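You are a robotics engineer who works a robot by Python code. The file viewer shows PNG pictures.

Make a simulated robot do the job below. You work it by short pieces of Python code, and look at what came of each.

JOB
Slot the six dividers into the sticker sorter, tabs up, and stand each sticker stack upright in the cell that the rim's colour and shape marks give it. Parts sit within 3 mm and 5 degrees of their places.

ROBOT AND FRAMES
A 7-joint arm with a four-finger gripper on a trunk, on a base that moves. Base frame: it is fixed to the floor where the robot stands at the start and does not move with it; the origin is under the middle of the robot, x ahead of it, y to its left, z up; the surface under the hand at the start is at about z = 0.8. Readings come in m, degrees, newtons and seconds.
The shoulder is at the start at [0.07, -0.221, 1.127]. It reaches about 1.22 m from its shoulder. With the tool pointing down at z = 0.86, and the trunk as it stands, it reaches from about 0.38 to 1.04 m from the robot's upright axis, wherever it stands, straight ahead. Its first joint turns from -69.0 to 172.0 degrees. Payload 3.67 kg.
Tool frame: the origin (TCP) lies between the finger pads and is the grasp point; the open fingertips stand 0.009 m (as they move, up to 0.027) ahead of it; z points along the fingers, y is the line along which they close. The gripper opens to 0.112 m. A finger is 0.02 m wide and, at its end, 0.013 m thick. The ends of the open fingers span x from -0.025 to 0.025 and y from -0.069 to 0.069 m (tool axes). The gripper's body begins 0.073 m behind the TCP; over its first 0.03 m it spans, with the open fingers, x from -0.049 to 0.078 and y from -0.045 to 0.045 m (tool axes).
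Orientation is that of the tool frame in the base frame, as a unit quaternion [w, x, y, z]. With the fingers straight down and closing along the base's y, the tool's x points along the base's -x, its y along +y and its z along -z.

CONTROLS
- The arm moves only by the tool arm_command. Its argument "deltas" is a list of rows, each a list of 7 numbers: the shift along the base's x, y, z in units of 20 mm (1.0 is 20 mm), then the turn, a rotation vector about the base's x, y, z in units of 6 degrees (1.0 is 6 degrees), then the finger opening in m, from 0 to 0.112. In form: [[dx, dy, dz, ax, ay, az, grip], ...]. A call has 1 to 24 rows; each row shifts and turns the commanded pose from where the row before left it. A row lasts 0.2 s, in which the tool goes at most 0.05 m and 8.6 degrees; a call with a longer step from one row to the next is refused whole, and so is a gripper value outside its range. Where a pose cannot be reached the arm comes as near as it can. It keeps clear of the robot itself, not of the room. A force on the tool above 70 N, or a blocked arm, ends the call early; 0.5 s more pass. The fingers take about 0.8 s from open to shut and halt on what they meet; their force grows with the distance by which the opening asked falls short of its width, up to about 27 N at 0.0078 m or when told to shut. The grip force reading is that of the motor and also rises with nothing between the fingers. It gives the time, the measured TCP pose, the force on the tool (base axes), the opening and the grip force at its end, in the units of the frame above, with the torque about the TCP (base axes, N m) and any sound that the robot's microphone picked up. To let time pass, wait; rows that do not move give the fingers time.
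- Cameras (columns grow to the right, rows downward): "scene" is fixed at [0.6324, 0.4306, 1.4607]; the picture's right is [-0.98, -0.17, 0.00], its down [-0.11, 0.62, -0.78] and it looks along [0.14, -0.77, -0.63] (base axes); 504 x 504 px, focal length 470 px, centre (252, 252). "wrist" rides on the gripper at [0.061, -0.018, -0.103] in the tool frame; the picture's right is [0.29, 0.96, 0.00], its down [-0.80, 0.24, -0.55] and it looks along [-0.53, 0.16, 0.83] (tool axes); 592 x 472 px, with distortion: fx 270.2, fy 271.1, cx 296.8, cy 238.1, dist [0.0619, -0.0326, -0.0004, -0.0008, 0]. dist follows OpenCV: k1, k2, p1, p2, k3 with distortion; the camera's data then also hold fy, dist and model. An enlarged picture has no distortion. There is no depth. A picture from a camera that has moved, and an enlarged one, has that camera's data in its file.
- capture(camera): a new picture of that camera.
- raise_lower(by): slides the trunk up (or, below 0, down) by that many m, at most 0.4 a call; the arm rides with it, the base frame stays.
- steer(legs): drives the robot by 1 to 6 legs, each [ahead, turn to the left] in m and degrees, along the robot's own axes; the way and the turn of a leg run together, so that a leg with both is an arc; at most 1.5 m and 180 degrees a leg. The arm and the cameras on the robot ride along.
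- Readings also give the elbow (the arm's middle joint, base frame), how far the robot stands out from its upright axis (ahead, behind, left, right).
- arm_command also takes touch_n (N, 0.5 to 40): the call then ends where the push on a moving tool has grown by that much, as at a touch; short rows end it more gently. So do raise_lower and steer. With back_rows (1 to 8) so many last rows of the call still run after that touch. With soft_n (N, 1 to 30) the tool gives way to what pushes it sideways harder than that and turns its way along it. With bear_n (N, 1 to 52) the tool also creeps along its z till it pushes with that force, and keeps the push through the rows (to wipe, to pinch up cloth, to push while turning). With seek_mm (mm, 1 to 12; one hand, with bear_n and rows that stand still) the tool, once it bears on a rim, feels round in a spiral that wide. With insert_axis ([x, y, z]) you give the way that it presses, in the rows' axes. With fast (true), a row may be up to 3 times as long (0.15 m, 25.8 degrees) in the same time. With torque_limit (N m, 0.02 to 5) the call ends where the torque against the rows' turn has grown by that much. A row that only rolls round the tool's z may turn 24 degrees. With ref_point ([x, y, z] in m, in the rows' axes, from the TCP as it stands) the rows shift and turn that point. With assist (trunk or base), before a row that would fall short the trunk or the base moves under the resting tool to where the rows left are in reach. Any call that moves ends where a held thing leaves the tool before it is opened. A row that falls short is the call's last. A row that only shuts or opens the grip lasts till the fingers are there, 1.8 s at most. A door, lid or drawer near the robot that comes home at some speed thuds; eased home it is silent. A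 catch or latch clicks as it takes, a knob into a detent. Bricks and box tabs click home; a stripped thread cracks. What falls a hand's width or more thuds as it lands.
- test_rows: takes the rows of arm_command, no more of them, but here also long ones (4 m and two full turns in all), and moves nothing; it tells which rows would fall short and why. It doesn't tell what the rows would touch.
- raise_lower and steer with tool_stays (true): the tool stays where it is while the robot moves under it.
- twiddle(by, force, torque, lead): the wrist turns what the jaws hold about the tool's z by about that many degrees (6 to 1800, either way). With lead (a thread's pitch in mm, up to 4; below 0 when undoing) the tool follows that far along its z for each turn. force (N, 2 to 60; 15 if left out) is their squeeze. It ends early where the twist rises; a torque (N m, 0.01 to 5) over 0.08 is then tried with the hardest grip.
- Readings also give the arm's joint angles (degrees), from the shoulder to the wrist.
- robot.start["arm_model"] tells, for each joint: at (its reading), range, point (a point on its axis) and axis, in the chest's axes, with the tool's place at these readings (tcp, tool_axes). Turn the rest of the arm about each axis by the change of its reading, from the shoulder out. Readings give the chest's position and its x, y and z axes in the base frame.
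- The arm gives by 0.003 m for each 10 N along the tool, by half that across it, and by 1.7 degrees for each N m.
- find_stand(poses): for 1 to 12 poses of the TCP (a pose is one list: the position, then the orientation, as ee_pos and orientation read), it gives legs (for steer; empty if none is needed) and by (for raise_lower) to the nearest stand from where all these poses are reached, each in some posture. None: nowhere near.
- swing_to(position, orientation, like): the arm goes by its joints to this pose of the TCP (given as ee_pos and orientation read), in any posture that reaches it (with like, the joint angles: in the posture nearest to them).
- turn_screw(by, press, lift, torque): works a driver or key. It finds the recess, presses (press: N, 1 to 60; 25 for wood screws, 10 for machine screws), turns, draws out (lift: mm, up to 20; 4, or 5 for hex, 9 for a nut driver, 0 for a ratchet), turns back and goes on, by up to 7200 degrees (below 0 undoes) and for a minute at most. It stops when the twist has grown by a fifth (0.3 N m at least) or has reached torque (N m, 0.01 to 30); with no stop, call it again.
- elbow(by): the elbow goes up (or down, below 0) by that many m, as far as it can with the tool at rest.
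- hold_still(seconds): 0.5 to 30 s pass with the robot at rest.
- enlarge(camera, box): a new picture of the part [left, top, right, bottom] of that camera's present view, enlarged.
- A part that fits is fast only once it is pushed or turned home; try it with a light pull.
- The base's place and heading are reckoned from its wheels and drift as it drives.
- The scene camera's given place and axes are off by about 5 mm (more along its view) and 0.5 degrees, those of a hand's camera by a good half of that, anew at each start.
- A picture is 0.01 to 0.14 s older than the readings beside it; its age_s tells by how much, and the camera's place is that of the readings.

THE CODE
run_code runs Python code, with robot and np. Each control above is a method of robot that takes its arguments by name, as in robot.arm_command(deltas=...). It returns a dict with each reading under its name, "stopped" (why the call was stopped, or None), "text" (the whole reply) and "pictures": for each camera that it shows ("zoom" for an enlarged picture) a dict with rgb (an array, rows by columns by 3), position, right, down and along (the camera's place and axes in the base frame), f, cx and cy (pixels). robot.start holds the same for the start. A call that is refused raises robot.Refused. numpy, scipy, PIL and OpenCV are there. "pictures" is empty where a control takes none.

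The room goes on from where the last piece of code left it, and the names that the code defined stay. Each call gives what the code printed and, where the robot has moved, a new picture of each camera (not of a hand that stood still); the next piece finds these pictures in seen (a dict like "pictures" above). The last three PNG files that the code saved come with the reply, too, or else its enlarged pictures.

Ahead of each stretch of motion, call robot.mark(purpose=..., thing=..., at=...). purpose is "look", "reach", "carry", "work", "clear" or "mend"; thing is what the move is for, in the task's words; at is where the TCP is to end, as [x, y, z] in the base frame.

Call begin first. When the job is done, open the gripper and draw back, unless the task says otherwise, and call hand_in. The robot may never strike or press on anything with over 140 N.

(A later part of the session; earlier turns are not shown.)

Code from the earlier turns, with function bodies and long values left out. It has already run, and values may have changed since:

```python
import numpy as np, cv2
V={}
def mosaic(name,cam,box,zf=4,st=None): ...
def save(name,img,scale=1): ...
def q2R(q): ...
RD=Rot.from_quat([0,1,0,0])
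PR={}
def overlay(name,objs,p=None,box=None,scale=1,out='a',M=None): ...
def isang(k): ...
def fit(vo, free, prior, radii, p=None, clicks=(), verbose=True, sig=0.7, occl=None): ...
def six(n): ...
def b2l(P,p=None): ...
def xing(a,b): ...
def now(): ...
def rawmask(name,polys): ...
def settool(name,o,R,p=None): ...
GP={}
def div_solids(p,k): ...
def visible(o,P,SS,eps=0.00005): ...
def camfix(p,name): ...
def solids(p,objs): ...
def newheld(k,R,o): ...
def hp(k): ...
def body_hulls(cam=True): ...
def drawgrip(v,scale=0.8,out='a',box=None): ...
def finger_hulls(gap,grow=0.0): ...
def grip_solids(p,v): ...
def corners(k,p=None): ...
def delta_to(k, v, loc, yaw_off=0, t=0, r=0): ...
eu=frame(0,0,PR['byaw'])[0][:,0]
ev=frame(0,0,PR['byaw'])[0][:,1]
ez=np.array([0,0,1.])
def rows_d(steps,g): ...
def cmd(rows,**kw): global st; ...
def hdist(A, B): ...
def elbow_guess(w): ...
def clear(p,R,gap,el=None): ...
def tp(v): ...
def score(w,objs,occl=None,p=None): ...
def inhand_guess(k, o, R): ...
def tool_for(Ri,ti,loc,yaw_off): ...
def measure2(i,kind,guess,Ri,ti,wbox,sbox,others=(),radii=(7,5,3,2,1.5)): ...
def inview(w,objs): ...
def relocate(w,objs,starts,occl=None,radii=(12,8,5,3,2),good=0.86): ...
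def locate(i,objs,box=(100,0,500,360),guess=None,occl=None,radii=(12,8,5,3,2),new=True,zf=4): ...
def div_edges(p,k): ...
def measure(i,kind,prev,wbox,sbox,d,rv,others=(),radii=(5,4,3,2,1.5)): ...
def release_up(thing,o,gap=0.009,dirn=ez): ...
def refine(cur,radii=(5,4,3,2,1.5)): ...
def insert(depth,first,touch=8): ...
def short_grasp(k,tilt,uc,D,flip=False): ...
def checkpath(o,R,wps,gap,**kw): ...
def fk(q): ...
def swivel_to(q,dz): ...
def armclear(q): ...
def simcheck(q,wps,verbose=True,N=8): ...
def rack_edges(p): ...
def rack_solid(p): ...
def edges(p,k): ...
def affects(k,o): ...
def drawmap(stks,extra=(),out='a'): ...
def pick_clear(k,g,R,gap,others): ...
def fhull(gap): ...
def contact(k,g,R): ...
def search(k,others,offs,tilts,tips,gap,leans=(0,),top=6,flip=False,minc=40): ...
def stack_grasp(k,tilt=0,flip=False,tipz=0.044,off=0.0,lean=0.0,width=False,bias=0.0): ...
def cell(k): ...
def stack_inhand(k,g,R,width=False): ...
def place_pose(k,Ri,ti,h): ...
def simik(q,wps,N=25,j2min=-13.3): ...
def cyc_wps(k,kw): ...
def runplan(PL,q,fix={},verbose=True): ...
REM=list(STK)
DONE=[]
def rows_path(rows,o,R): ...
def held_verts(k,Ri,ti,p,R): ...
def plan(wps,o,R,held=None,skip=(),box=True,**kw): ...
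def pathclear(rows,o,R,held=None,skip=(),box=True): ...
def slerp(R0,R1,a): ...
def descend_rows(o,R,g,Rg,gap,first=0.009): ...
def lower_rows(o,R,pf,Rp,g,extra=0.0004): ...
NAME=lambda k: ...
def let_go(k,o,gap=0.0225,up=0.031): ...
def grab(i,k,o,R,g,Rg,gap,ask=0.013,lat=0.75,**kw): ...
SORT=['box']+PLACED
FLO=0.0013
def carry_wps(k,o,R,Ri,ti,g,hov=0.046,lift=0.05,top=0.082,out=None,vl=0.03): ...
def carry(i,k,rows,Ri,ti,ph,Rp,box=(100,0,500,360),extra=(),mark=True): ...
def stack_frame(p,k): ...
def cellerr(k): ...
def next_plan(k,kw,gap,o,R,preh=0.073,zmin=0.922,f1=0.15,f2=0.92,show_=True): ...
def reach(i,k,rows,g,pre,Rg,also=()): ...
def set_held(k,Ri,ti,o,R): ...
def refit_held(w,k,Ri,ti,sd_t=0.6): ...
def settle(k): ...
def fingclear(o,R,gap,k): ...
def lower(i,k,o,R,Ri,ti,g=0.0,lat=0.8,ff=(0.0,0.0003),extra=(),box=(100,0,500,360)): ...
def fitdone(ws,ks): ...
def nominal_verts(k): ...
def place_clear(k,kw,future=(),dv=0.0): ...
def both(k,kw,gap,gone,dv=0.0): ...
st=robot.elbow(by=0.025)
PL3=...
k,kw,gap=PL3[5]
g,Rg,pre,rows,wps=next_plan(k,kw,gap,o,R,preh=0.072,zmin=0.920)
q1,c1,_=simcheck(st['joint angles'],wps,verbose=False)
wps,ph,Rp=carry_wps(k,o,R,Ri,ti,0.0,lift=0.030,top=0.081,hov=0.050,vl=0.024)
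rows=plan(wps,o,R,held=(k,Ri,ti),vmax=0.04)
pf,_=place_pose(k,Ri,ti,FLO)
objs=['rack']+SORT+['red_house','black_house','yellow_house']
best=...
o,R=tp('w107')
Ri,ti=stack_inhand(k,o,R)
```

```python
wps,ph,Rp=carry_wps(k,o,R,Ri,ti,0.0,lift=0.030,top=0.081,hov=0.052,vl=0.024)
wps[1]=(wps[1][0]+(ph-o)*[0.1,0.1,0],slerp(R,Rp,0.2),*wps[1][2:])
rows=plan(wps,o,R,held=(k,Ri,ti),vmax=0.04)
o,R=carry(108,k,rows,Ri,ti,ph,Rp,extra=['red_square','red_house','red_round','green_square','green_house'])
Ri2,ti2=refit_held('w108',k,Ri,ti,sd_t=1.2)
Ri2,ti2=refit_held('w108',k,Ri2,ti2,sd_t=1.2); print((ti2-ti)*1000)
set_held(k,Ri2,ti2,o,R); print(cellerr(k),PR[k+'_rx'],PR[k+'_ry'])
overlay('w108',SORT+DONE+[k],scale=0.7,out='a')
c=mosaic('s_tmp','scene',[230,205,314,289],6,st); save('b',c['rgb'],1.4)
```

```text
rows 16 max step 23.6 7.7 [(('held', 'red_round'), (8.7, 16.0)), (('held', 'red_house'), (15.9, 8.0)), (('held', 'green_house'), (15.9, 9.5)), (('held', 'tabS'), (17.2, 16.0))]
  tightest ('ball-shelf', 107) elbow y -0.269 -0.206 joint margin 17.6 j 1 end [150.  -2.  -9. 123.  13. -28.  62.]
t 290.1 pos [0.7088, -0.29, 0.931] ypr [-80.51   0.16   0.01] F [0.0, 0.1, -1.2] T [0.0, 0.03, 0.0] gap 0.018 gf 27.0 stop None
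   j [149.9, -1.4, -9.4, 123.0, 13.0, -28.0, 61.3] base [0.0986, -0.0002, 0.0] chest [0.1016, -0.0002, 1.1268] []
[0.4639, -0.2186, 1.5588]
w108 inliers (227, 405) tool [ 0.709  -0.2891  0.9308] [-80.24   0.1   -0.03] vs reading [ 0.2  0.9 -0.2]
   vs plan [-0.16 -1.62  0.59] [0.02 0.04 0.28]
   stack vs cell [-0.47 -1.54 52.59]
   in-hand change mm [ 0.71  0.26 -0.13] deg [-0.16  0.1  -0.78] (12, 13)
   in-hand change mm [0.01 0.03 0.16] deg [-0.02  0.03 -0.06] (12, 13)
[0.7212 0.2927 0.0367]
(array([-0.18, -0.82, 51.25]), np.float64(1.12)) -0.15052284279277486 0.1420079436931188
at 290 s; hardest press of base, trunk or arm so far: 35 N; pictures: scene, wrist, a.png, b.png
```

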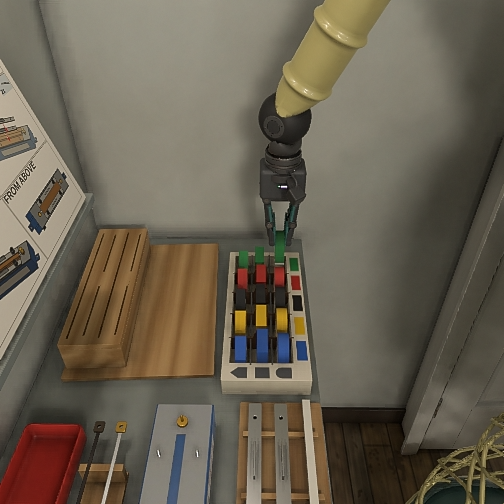

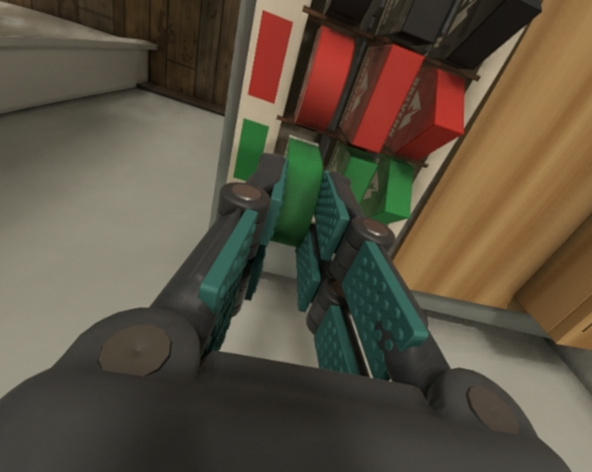

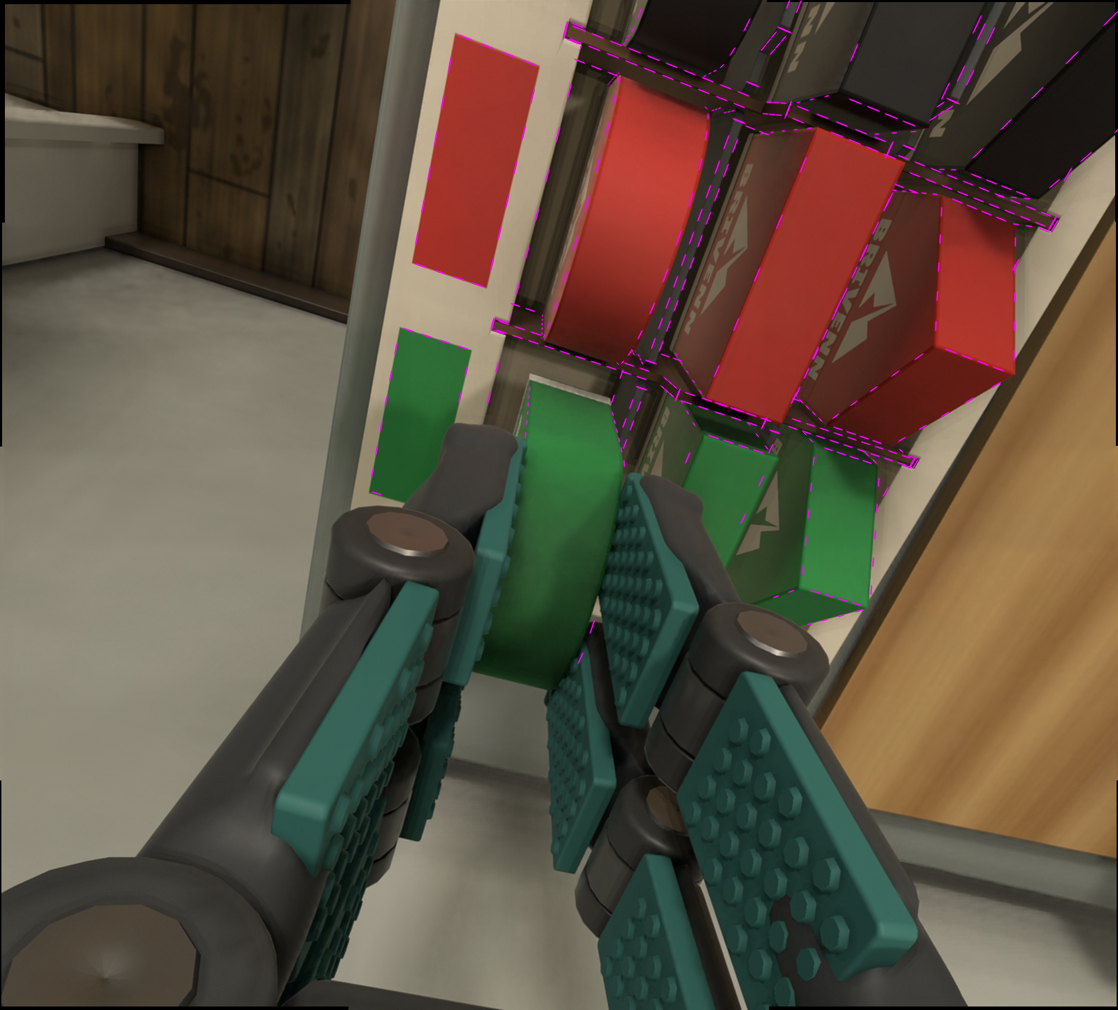

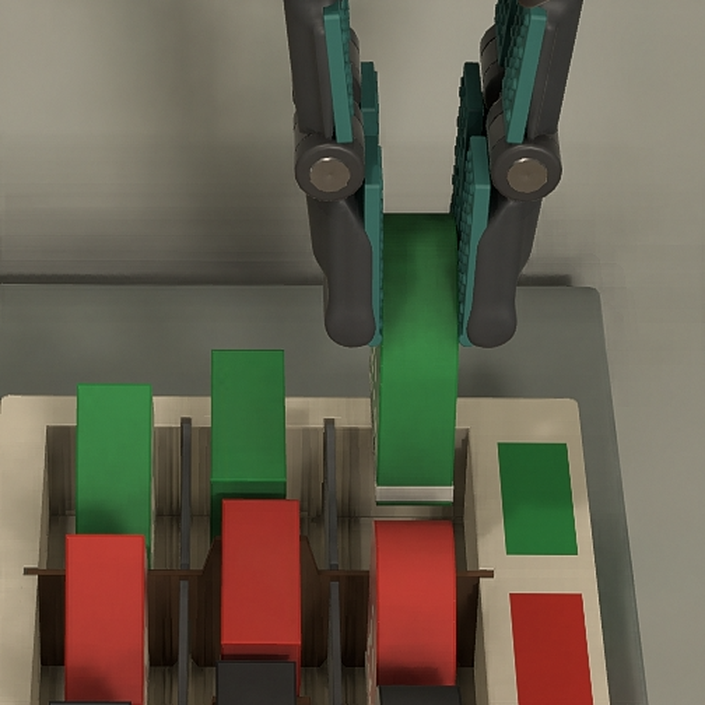

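```python
ti=ti+(ti2-ti)*[0.8,0.6,0.7]
o,R=lower(109,k,o,R,Ri,ti,ff=(0.0,-0.0002),lat=0.55,extra=['red_square','red_house','red_round'])
overlay('w109',SORT+DONE+[k],scale=0.6,out='a')
c=mosaic('s_tmp','scene',[230,225,314,309],6,st); save('b',c['rgb'],1.6)
```

```text
t 292.8 pos [0.7091, -0.291, 0.8839] ypr [-80.76   0.07   0.09] F [-0.3, 1.4, 1.7] T [0.01, -0.03, 0.0] gap 0.018 gf 27.0 stop stopped in row 5: the force on the tool changed by as much as was asked; the commanded pose now lies on the row's line, as far along as the tool got
   j [145.0, -0.2, -8.8, 122.9, 13.9, -23.0, 60.8] base [0.0986, -0.0002, 0.0] chest [0.1016, -0.0, 1.1267] []
w109 inliers (150, 269) tool [ 0.71   -0.2901  0.8836] [-80.75   0.21   0.06] vs reading [ 0.9  0.9 -0.3]
   vs plan [ 0.99 -1.97  4.04] [ 0.14 -0.04 -0.22]
   stack vs cell (array([ 0.73, -1.94,  4.04]), np.float64(-0.22)) [(3.4, 'green_square'), (8.2, 'red_square'), (10.4, 'red_round')]
at 293 s; hardest press of base, trunk or arm so far: 35 N; pictures: scene, wrist, a.png, b.png
```

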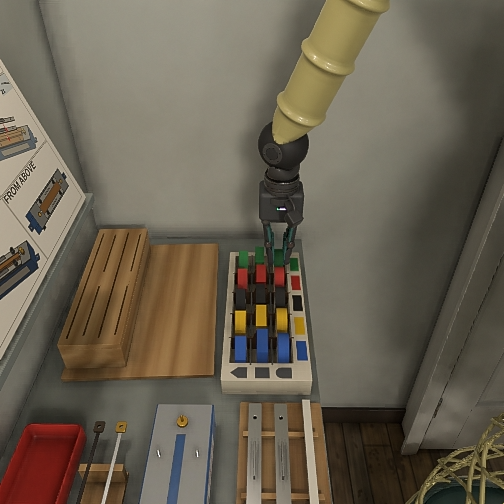

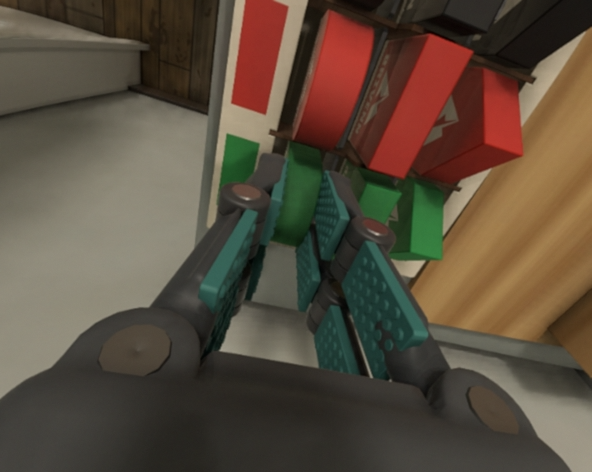

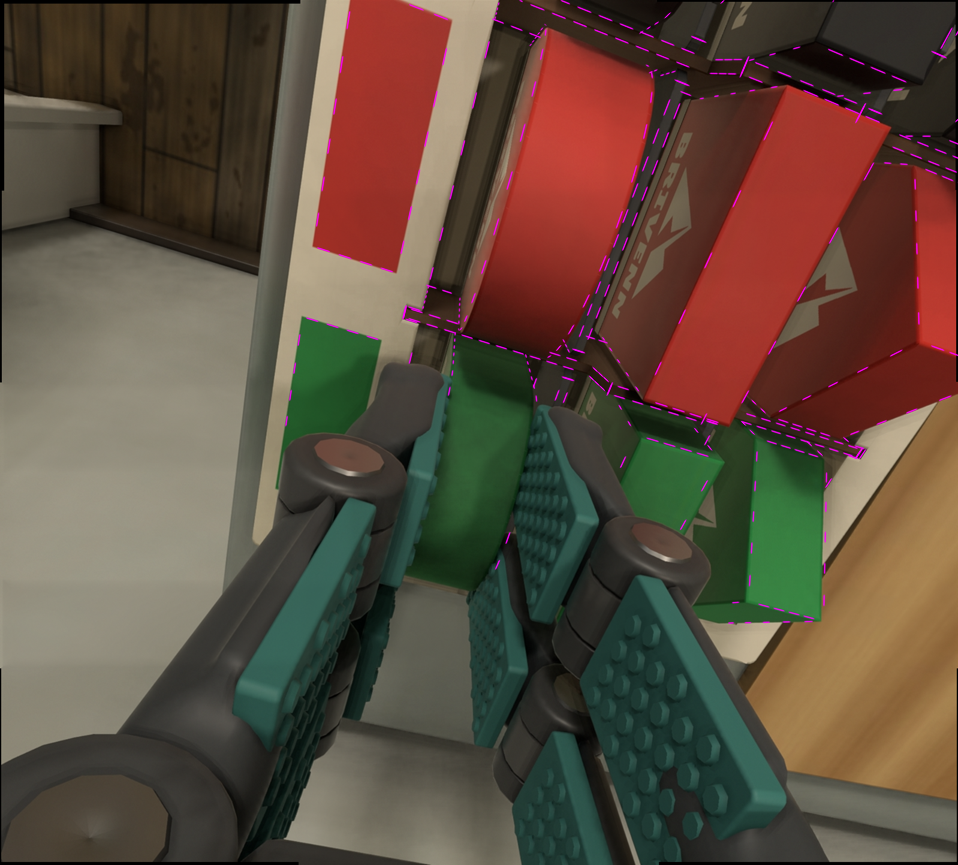

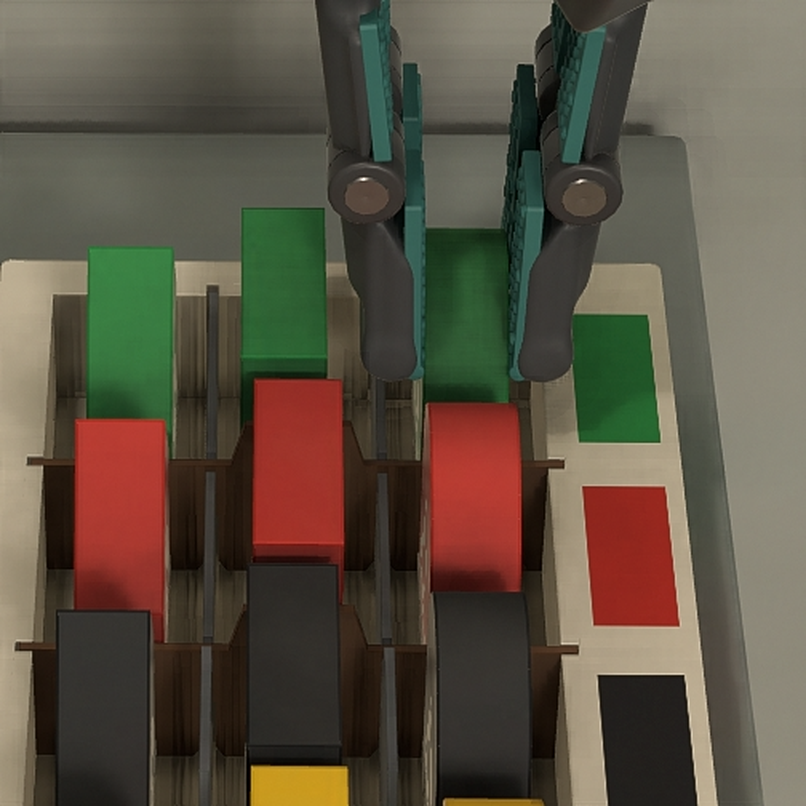

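```python
cmd(rows_d([ev*0.0014-eu*0.0003,-ez*0.003,-ez*0.002],0.0)+[[0,0,0,0,0,0,0.0]],touch_n=4)
pf,Rp=place_pose(k,Ri,ti,FLO)
o,R=locate(110,SORT+['red_square','red_house','red_round'],occl=SORT+DONE+[k],guess=(pf,Rp)); set_held(k,Ri,ti,o,R); print(cellerr(k),fingclear(o,R,0.024,k))
overlay('w110',SORT+DONE+[k],scale=0.6,out='a')
```

```text
t 294.0 pos [0.7088, -0.29, 0.8832] ypr [-80.76  -0.01   0.16] F [0.7, -0.5, 1.1] T [-0.07, -0.09, 0.0] gap 0.018 gf 27.0 stop stopped in row 3: the force on the tool changed by as much as was asked; the commanded pose now lies on the row's line, as far along as the tool got
   j [145.1, -0.4, -8.7, 123.1, 14.0, -22.8, 60.9] base [0.0986, -0.0002, 0.0] chest [0.1016, -0.0003, 1.1267] []
w110 inliers (113, 266) tool [ 0.7087 -0.2887  0.8838] [-80.71   0.14   0.32] vs reading [-0.1  1.3  0.6]
   vs plan [-0.35 -0.63  4.3 ] [ 0.12 -0.31 -0.19]
(array([-0.06, -0.49,  4.3 ]), np.float64(-0.19)) [(3.6, 'green_square'), (6.8, 'red_square'), (9.4, 'red_round')]
at 294 s; hardest press of base, trunk or arm so far: 35 N; pictures: scene, wrist, a.png
```

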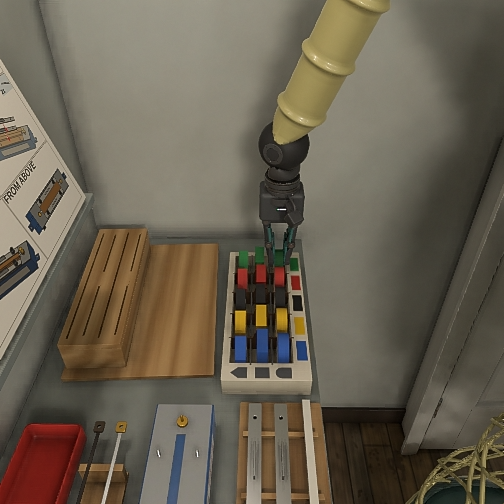

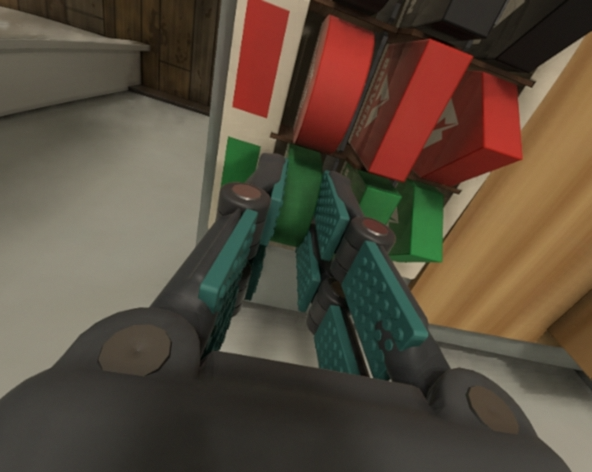

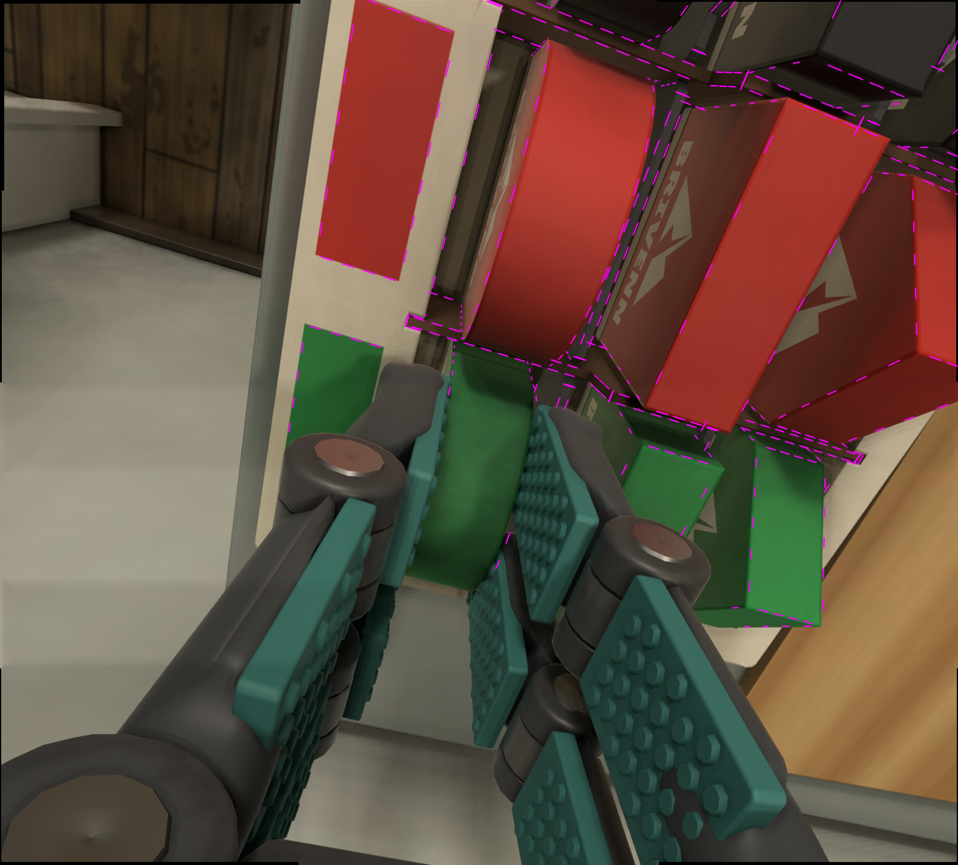

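```python
settle(k); o=let_go(k,o,gap=0.024,up=0.034)
o,R=locate(111,SORT+['red_square','red_house','red_round'],occl=SORT+DONE,guess=(o,R))
print([n for n in V if n.startswith('s')][-8:])
c=mosaic('s111','scene',[215,235,315,400],6,st); GP['s111']='w111'
overlay('s111',SORT+DONE,scale=1.3,out='a')
overlay('w111',SORT+DONE,scale=0.6,out='b')
```

```text
t 295.7 pos [0.708, -0.2892, 0.9167] ypr [-80.76  -0.01   0.16] F [-1.1, -0.7, 0.2] T [-0.01, 0.01, 0.0] gap 0.0234 gf 0.1 stop None
   j [148.5, -1.5, -9.2, 123.3, 13.9, -26.3, 61.1] base [0.0986, -0.0002, 0.0] chest [0.1017, -0.0001, 1.1267] []
w111 inliers (208, 360) tool [ 0.7079 -0.2879  0.9157] [-80.72   0.18   0.12] vs reading [-0.1  1.3 -1. ]
   vs plan [-0.78  0.86 -2.09] [ 0.01  0.21 -0.01]
['s29', 's31', 's32', 's33', 's34', 's35', 's36', 's_tmp']
at 296 s; hardest press of base, trunk or arm so far: 35 N; pictures: scene, wrist, a.png, b.png
```

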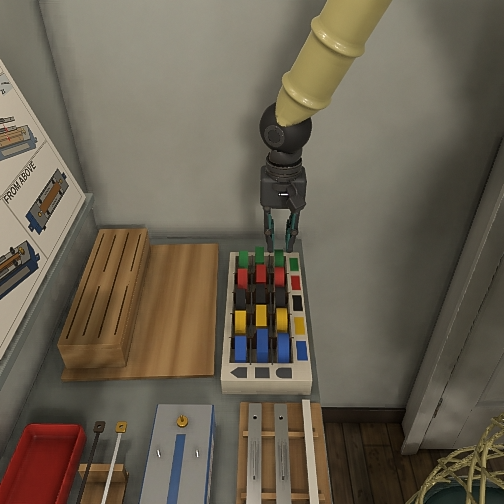

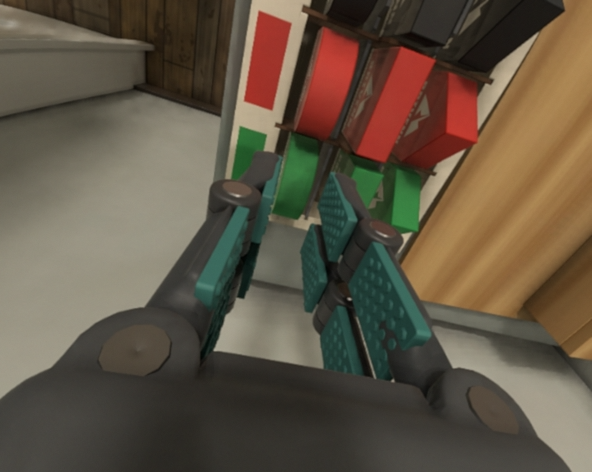

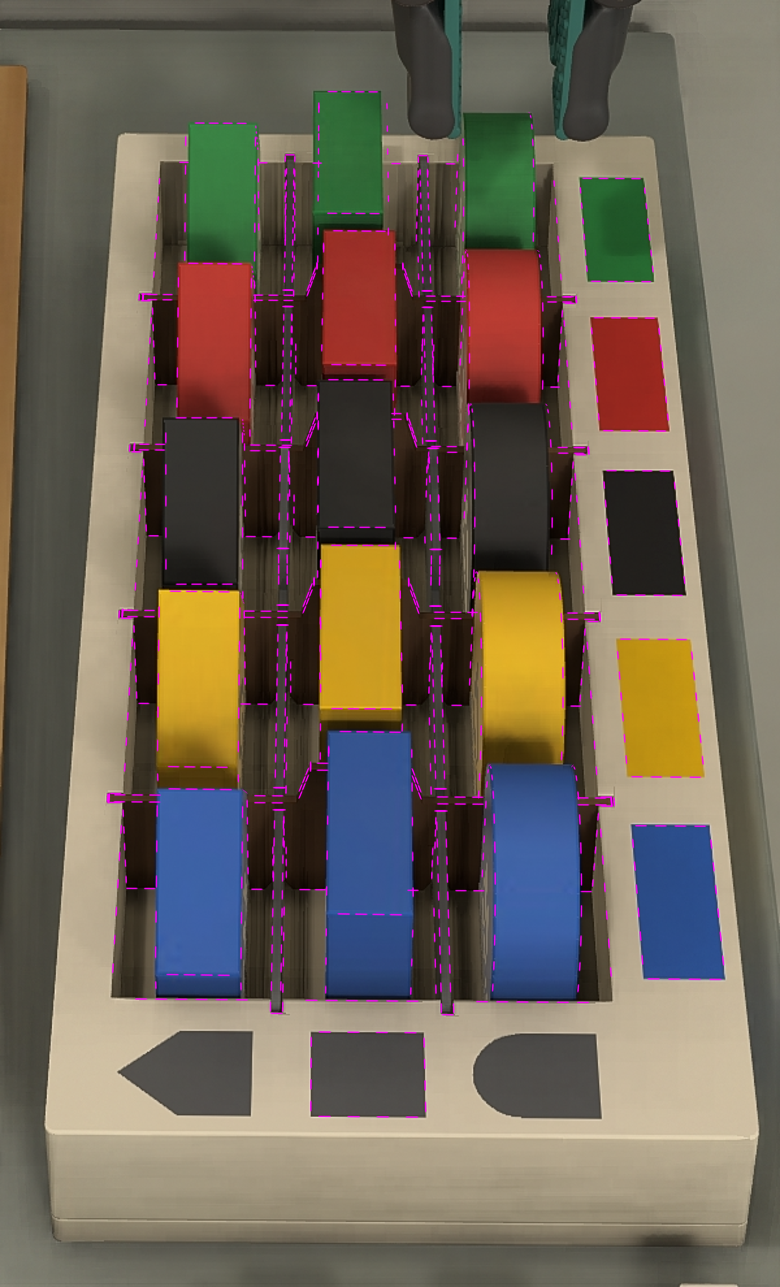

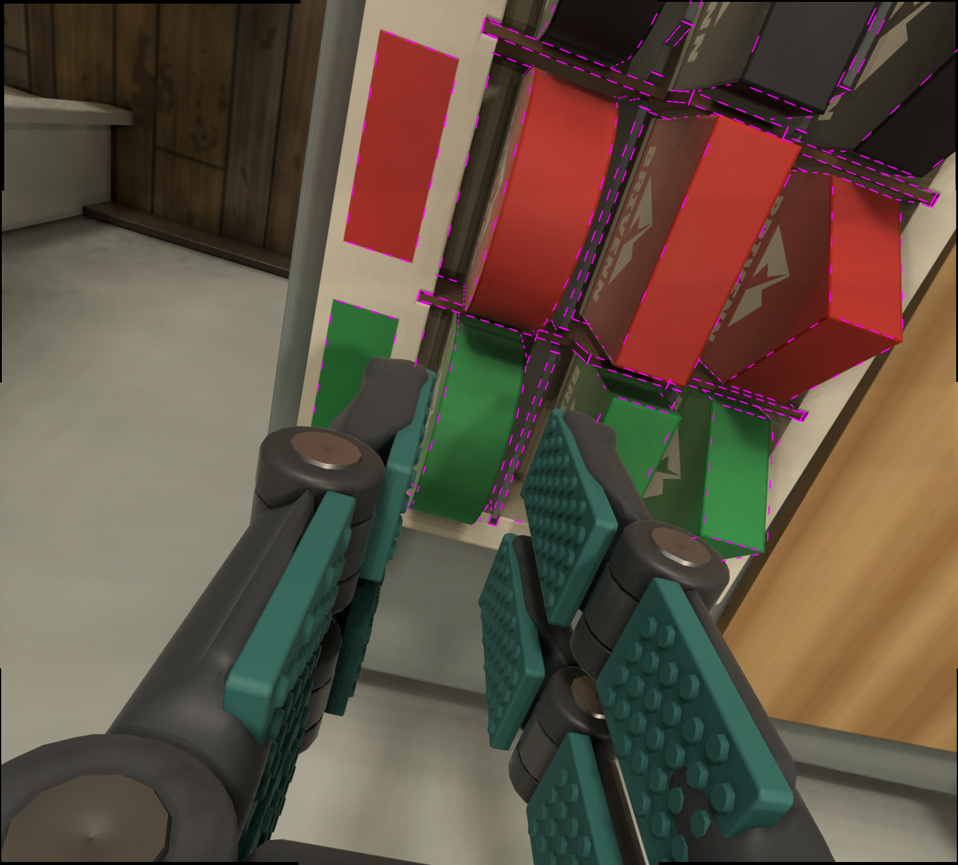

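```python
ALL=SORT+DONE
fit({'s111':SORT},six('s111'),{a:(0.0,0.05 if isang(a) else 0.0005) for a in six('s111')},(3,2),occl={'s111':ALL})
print({a:round(PR[a],4) for a in six('s111')})
def bestfit(a,views):
    f=[a+b for b in ('_x','_y','_a')]; b0={x:PR[x] for x in f}; best=None
    for du in (0,0.001,-0.001,0.002):
        PR.update(b0); PR[a+'_x']+=du*eu[0]; PR[a+'_y']+=du*eu[1]
        fit({w:[a] for w in views},f,{x:(PR[x],1.0 if isang(x) else 0.0015) for x in f},(4,3,2),verbose=False,occl={w:ALL for w in views})
        s=np.sum([score(w,[a],ALL) for w in views],0)
        if best is None or s[0]>best[0][0]: best=(s,{x:PR[x] for x in f})
    PR.update(best[1]); return best[0]
for a in DONE:
    s=bestfit(a,['s111']+(['w111'] if a.split('_')[0] in('green','red') else [])); e,y=cellerr(a); print('%-14s'%a,e[:2],'yaw',y,'dist',np.hypot(*e[:2]).round(1),s)
overlay('s111',ALL,box=(60,40,560,480),scale=2.2,out='a')
```

```text
s111 793 med 0.32 in1 0.9 | 
{'s111_tx': np.float64(0.0), 's111_ty': np.float64(0.0), 's111_tz': np.float64(0.0), 's111_rx': np.float64(0.0), 's111_ry': np.float64(0.0), 's111_rz': np.float64(0.0)}
black_house    [ 1.57 -1.09] yaw 0.5 dist 1.9 [23 28]
red_round      [ 1.01 -1.04] yaw 0.09 dist 1.4 [27 61]
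yellow_square  [ 0.26 -0.42] yaw -0.11 dist 0.5 [26 26]
red_house      [-0.37  0.15] yaw -0.06 dist 0.4 [49 65]
red_square     [-0.09  0.63] yaw -0.11 dist 0.6 [44 53]
blue_house     [-1.55  0.23] yaw -0.36 dist 1.6 [25 25]
yellow_house   [ 0.3  -0.97] yaw -0.52 dist 1.0 [25 30]
blue_square    [-1.4   0.38] yaw -0.19 dist 1.5 [24 29]
blue_round     [-0.19  0.92] yaw -0.02 dist 0.9 [28 29]
green_square   [ 2.76 -0.33] yaw 0.11 dist 2.8 [39 39]
black_square   [ 1.62 -0.02] yaw 1.1 dist 1.6 [22 26]
green_house    [-0.97  0.89] yaw -0.02 dist 1.3 [41 49]
black_round    [ 0.98 -0.09] yaw 0.3 dist 1.0 [22 26]
yellow_round   [ 0.16 -0.73] yaw 0.15 dist 0.7 [27 28]
green_round    [-0.46 -0.16] yaw -0.03 dist 0.5 [44 47]
at 296 s; hardest press of base, trunk or arm so far: 35 N; pictures: a.png
```

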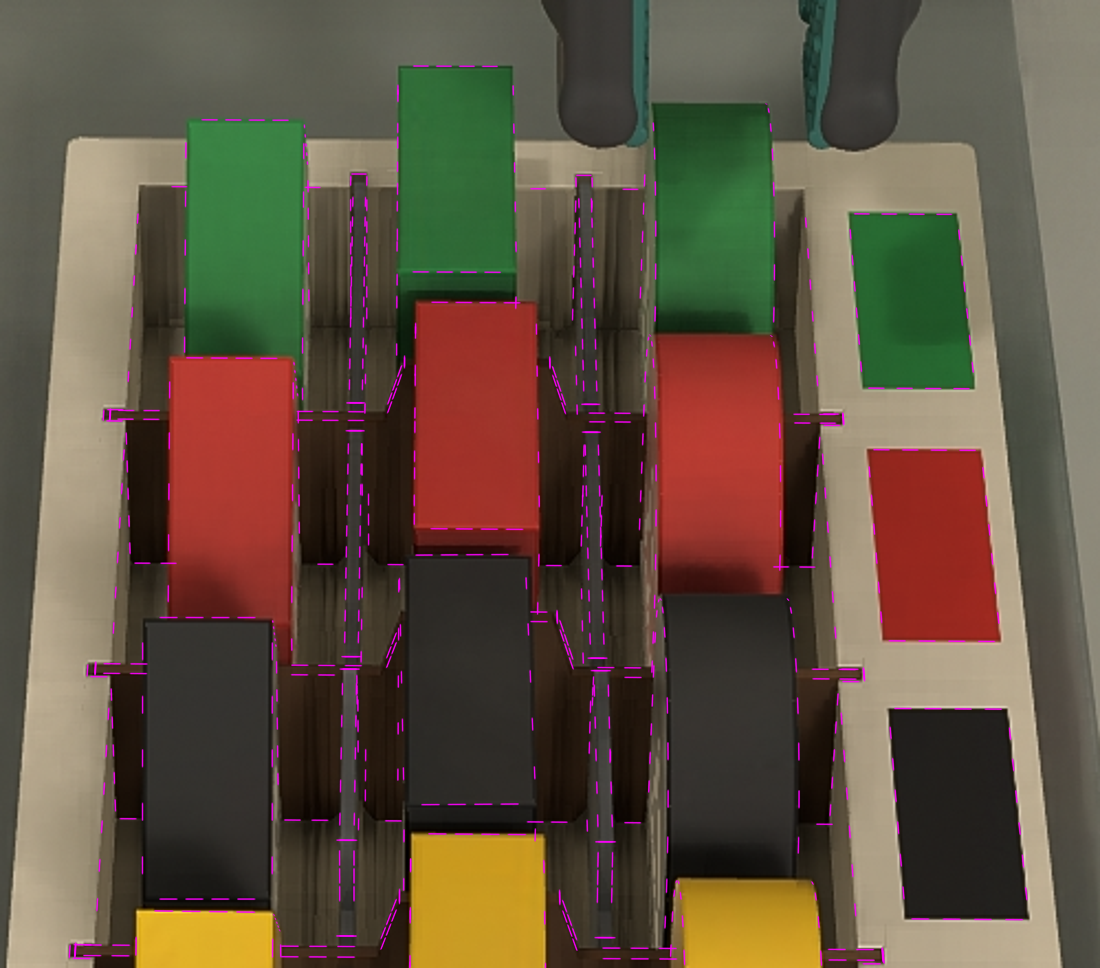

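```python
k='green_square'; print(PR[k+'_a'])
for off in (-0.036,-0.038,-0.040):
  for tipz in (0.045,0.047):
    for gap in (0.024,):
        g,Rg=stack_grasp(k,off=off,tipz=tipz,bias=-0.0005)
        H=[h@Rg.as_matrix().T+g for h in fhull(gap)]
        print(off,tipz,gap,b2l(g).round(4),(Rg*RD.inv()).as_euler('ZYX',degrees=True).round(1),contact(k,g,Rg),fingclear(g,Rg,gap,k),fingclear(g,Rg,0.018,k)[:1],clear(g,Rg,gap)[:1])
```

```text
-170.4162071061223
-0.036 0.045 0.024 [ 0.0036 -0.076   0.0415] [99.6  0.   0. ] [111, 0] [(0.0, 'green_house'), (0.0, 'red_house'), (0.0, 'red_square')] [(0.0, 'red_square')] [('cam-sidewall', 97)]
-0.036 0.047 0.024 [ 0.0036 -0.076   0.0435] [99.6  0.   0. ] [84, 0] [(0.0, 'green_house'), (0.0, 'red_house'), (0.0, 'red_square')] [(0.0, 'red_square')] [('cam-sidewall', 97)]
-0.038 0.045 0.024 [ 0.0036 -0.074   0.0415] [99.6  0.   0. ] [94, 0] [(0.0, 'green_house'), (0.0, 'red_house'), (0.0, 'red_square')] [(0.0, 'red_square')] [('cam-sidewall', 99)]
-0.038 0.047 0.024 [ 0.0036 -0.074   0.0435] [99.6  0.   0. ] [72, 0] [(0.0, 'green_house'), (0.0, 'red_house'), (0.0, 'red_square')] [(0.0, 'red_square')] [('cam-sidewall', 99)]
-0.04 0.045 0.024 [ 0.0036 -0.072   0.0415] [99.6  0.   0. ] [78, 0] [(0.0, 'green_house'), (0.0, 'red_house'), (0.0, 'red_square')] [(0.0, 'red_square')] [('cam-sidewall', 101)]
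-0.04 0.047 0.024 [ 0.0036 -0.072   0.0435] [99.6  0.   0. ] [59, 0] [(0.0, 'red_house'), (0.0, 'red_square'), (0.7, 'green_house')] [(0.0, 'red_square')] [('cam-sidewall', 101)]
at 296 s; hardest press of base, trunk or arm so far: 35 N; pictures: none, as the robot has not moved
```

```python
PR[k+'_a']+=180
for off in (-0.036,-0.038,-0.040):
  for tipz in (0.045,0.0465,0.048):
    for gap in (0.024,):
        g,Rg=stack_grasp(k,off=off,tipz=tipz,bias=-0.0005)
        print(off,tipz,gap,b2l(g).round(4),(Rg*RD.inv()).as_euler('ZYX',degrees=True).round(1),contact(k,g,Rg),fingclear(g,Rg,gap,k)[:2],fingclear(g,Rg,0.018,k)[:1],clear(g,Rg,gap)[:1])
```

```text
-0.036 0.045 0.024 [ 0.0019 -0.1486  0.0415] [-80.4   0.    0. ] [111, 0] [(0.0, 'green_house'), (4.7, 'green_round')] [(1.6, 'green_house')] [('ball-sidewall', 72)]
-0.036 0.0465 0.024 [ 0.0019 -0.1486  0.043 ] [-80.4   0.    0. ] [91, 0] [(0.0, 'green_house'), (4.7, 'green_round')] [(1.7, 'green_house')] [('ball-sidewall', 72)]
-0.036 0.048 0.024 [ 0.0019 -0.1486  0.0445] [-80.4   0.    0. ] [71, 0] [(0.5, 'green_house'), (4.7, 'green_round')] [(2.0, 'green_house')] [('ball-sidewall', 72)]
-0.038 0.045 0.024 [ 0.0019 -0.1506  0.0415] [-80.4   0.    0. ] [94, 0] [(0.1, 'green_house'), (4.7, 'green_round')] [(1.8, 'green_house')] [('ball-sidewall', 70)]
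-0.038 0.0465 0.024 [ 0.0019 -0.1506  0.043 ] [-80.4   0.    0. ] [77, 0] [(1.0, 'green_house'), (4.7, 'green_round')] [(2.4, 'green_house')] [('ball-sidewall', 70)]
-0.038 0.048 0.024 [ 0.0019 -0.1506  0.0445] [-80.4   0.    0. ] [60, 0] [(1.9, 'green_house'), (4.7, 'green_round')] [(3.1, 'green_house')] [('ball-sidewall', 70)]
-0.04 0.045 0.024 [ 0.0019 -0.1526  0.0415] [-80.4   0.    0. ] [78, 0] [(1.5, 'green_house'), (4.7, 'green_round')] [(2.8, 'green_house')] [('ball-sidewall', 68)]
-0.04 0.0465 0.024 [ 0.0019 -0.1526  0.043 ] [-80.4   0.    0. ] [64, 0] [(2.4, 'green_house'), (4.7, 'green_round')] [(3.6, 'green_house')] [('ball-sidewall', 68)]
-0.04 0.048 0.024 [ 0.0019 -0.1526  0.0445] [-80.4   0.    0. ] [50, 0] [(3.3, 'green_house'), (4.7, 'green_round')] [(4.5, 'green_house')] [('ball-sidewall', 68)]
at 296 s; hardest press of base, trunk or arm so far: 35 N; pictures: none, as the robot has not moved
```

```python
kw=dict(off=-0.0395,tipz=0.0465,bias=-0.0006); gap=0.024
g,Rg=stack_grasp(k,**kw); pre=g+ez*0.0175
o,R=tp('w111')
via=o+(pre-o)*0.85; via[2]=o[2]-0.003
wps=[(via,Rg,gap,0.025),(pre,Rg,gap,0.014)]
rows=plan(wps,o,R)
assert pathclear(rows,o,R)[0][1][0]>7
robot.mark(purpose='mend',thing=NAME(k),at=list(g))
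cmd(rows); print(st['elbow'])
o,R=locate(112,SORT+['red_square','red_house','red_round','green_square','green_house','green_round'],occl=ALL,guess=(pre,Rg))
overlay('w112',ALL,scale=0.7,out='a')
```

```text
rows 6 max step 20.9 0.2 [(('fing', 'green_square'), (10.2, 6.0)), (('fing', 'green_round'), (11.2, 6.0)), (('fing', 'green_house'), (12.7, 6.0)), (('fing', 'red_round'), (31.4, 0.5))]
  tightest ('ball-sidewall', 68) elbow y -0.237 -0.215 joint margin 21.4 j 4 end [144.   1. -11. 116.  12. -28.  60.]
t 297.2 pos [0.7543, -0.3231, 0.9006] ypr [-80.76   0.     0.  ] F [0.5, 0.3, -0.3] T [-0.01, -0.02, -0.01] gap 0.0234 gf 0.1 stop None
   j [143.9, 0.8, -11.4, 116.2, 12.9, -28.7, 59.7] base [0.0986, -0.0002, 0.0] chest [0.1017, -0.0001, 1.1268] []
[0.5076, -0.2361, 1.5261]
w112 inliers (208, 395) tool [ 0.7545 -0.3222  0.9004] [-80.72   0.18   0.15] vs reading [ 0.2  0.9 -0.2]
   vs plan [ 0.86 -0.51  0.83] [ 0.2  -0.12 -0.3 ]
at 297 s; hardest press of base, trunk or arm so far: 35 N; pictures: scene, wrist, a.png
```

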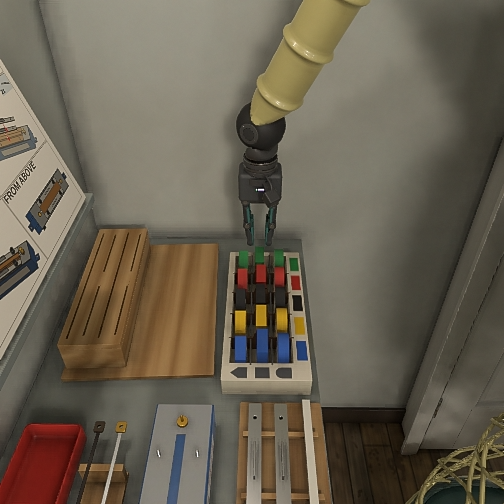

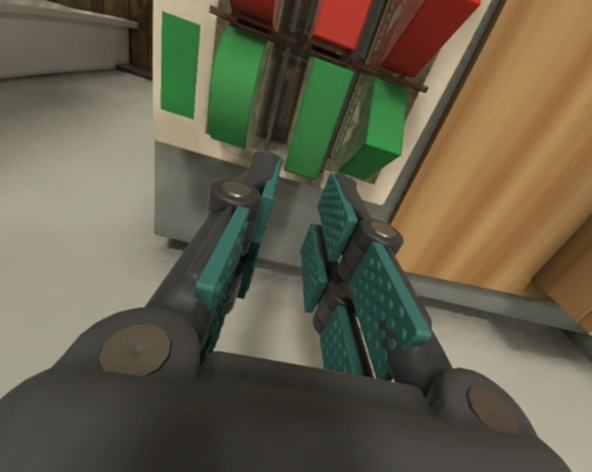

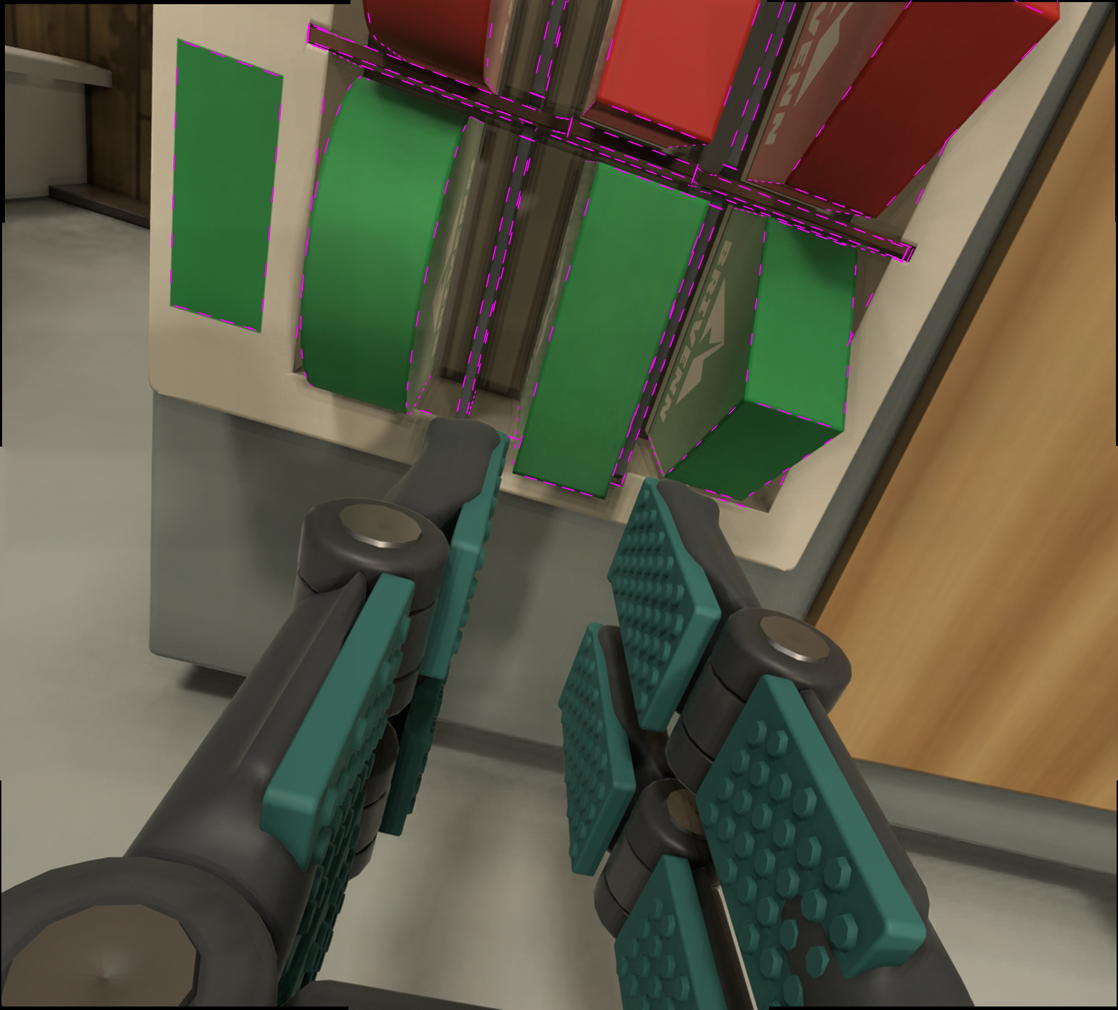

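```python
gg=g.copy(); gg[:2]=o[:2]+0.5*(g-o)[:2]
cmd(descend_rows(o,R,gg,Rg,gap,first=0.006)+[[0,0,0,0,0,0,gap],[0,0,0,0,0,0,0.011]],touch_n=3)
FEAT=SORT+['red_square','red_house','red_round','green_house','green_round']
o,R=locate(113,FEAT,occl=ALL,guess=(g,Rg))
Ri,ti=stack_inhand(k,o,R); print(ti*1000); set_held(k,Ri,ti,o,R); print(cellerr(k),fingclear(o,R,0.018,k))
Ri2,ti2=refit_held('w113',k,Ri,ti)
overlay('w113',ALL,scale=0.7,out='a')
```

```text
t 299.1 pos [0.7543, -0.3221, 0.8822] ypr [-80.34  -0.22  -0.26] F [0.5, 0.2, 0.9] T [-0.02, -0.04, -0.03] gap 0.0181 gf 22.7 stop None
   j [142.1, 0.9, -11.1, 116.1, 12.9, -27.1, 59.3] base [0.0986, -0.0002, 0.0] chest [0.1018, 0.0001, 1.1267] []
w113 inliers (175, 339) tool [ 0.7537 -0.3214  0.8828] [-80.31  -0.17  -0.26] vs reading [-0.6  0.7  0.6]
   vs plan [0.13 0.27 0.71] [-0.22  0.23  0.11]
[39.7719  0.4    72.2817]
(array([ 1.93, -0.33, -0.01]), np.float64(0.21)) [(3.5, 'green_house'), (7.6, 'green_round'), (46.0, 'red_square')]
   in-hand change mm [ 0.41  0.71 -0.56] deg [-0.83  0.24  0.12] (27, 27)
at 299 s; hardest press of base, trunk or arm so far: 35 N; pictures: scene, wrist, a.png
```

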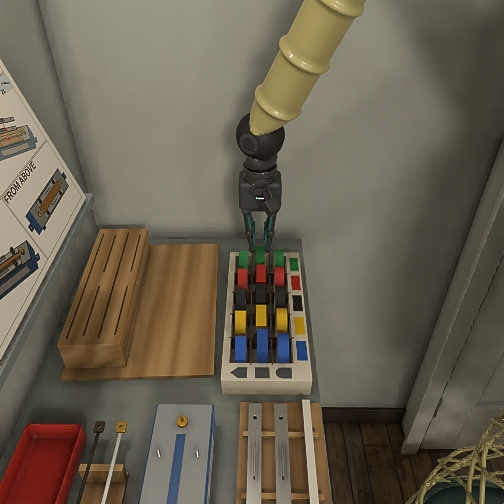

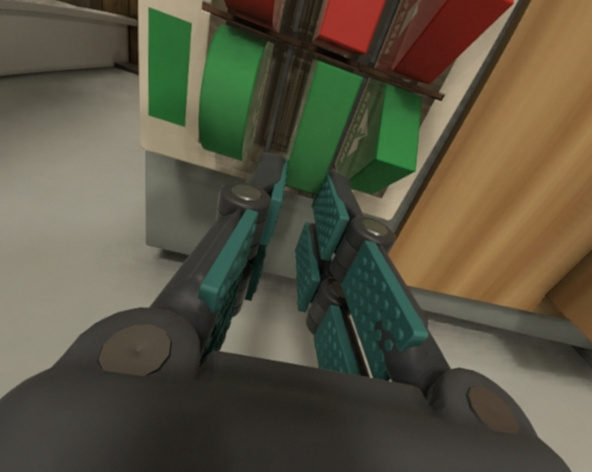

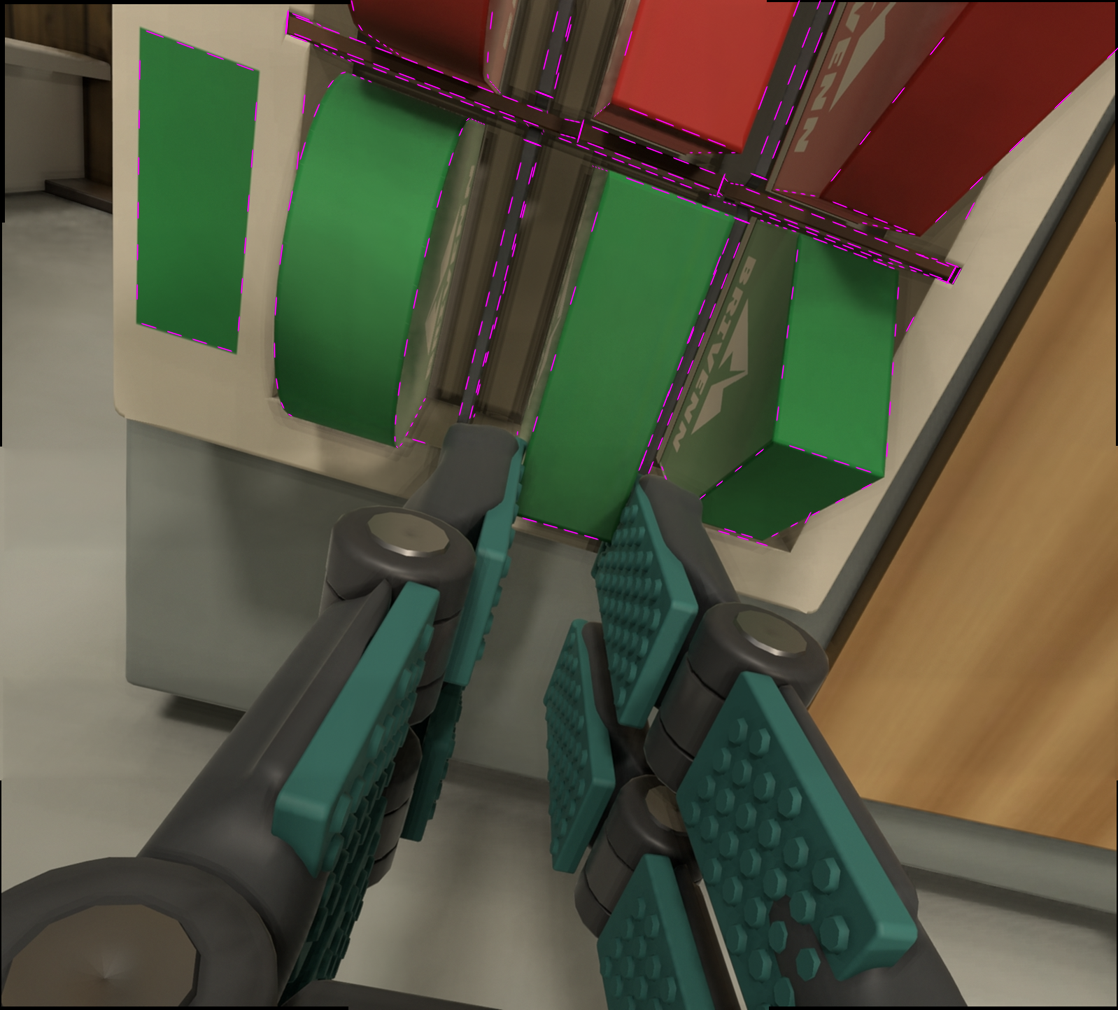

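```python
pf,_=place_pose(k,Ri,ti,FLO)
robot.mark(purpose='mend',thing=NAME(k),at=list(pf))
cmd(rows_d([ez*0.0025-eu*0.0004,-eu*0.0017,-ez*0.002,-ez*0.0014],0.011)+[[0,0,0,0,0,0,0.011]],touch_n=3)
o,R=locate(114,FEAT,occl=ALL,guess=(o-eu*0.0021,R))
set_held(k,Ri,ti,o,R); print(cellerr(k),fingclear(o,R,0.0235,k))
Ri2,ti2=refit_held('w114',k,Ri,ti,sd_t=1.2); set_held(k,Ri2,ti2,o,R); print(cellerr(k),PR[k+'_rx'],PR[k+'_ry'])
overlay('w114',ALL,scale=0.7,out='a')
```

```text
t 300.7 pos [0.752, -0.3233, 0.8821] ypr [-80.34  -0.15  -0.18] F [-0.5, 0.2, 0.3] T [0.03, 0.0, 0.02] gap 0.0181 gf 23.1 stop stopped in row 5: the force on the tool changed by as much as was asked; the commanded pose now lies on the row's line, as far along as the tool got
   j [142.2, 1.0, -11.2, 116.3, 12.9, -27.0, 59.2] base [0.0986, -0.0002, 0.0] chest [0.1018, -0.0002, 1.1267] []
w114 inliers (186, 338) tool [ 0.7521 -0.3224  0.8827] [-80.32  -0.17  -0.25] vs reading [0.1 0.9 0.6]
   vs plan [ 0.45 -0.63 -0.09] [ 0.01 -0.01 -0.01]
(array([ 0.2 , -1.03, -0.09]), np.float64(0.2)) [(3.1, 'green_round'), (3.4, 'green_house'), (46.8, 'red_square')]
   in-hand change mm [ 0.29  0.7  -0.48] deg [-0.81  0.14 -0.  ] (27, 27)
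(array([ 0.9 , -0.73,  0.38]), np.float64(0.21)) 0.13997238133571 -0.5564117719338499
at 301 s; hardest press of base, trunk or arm so far: 35 N; pictures: scene, wrist, a.png
```

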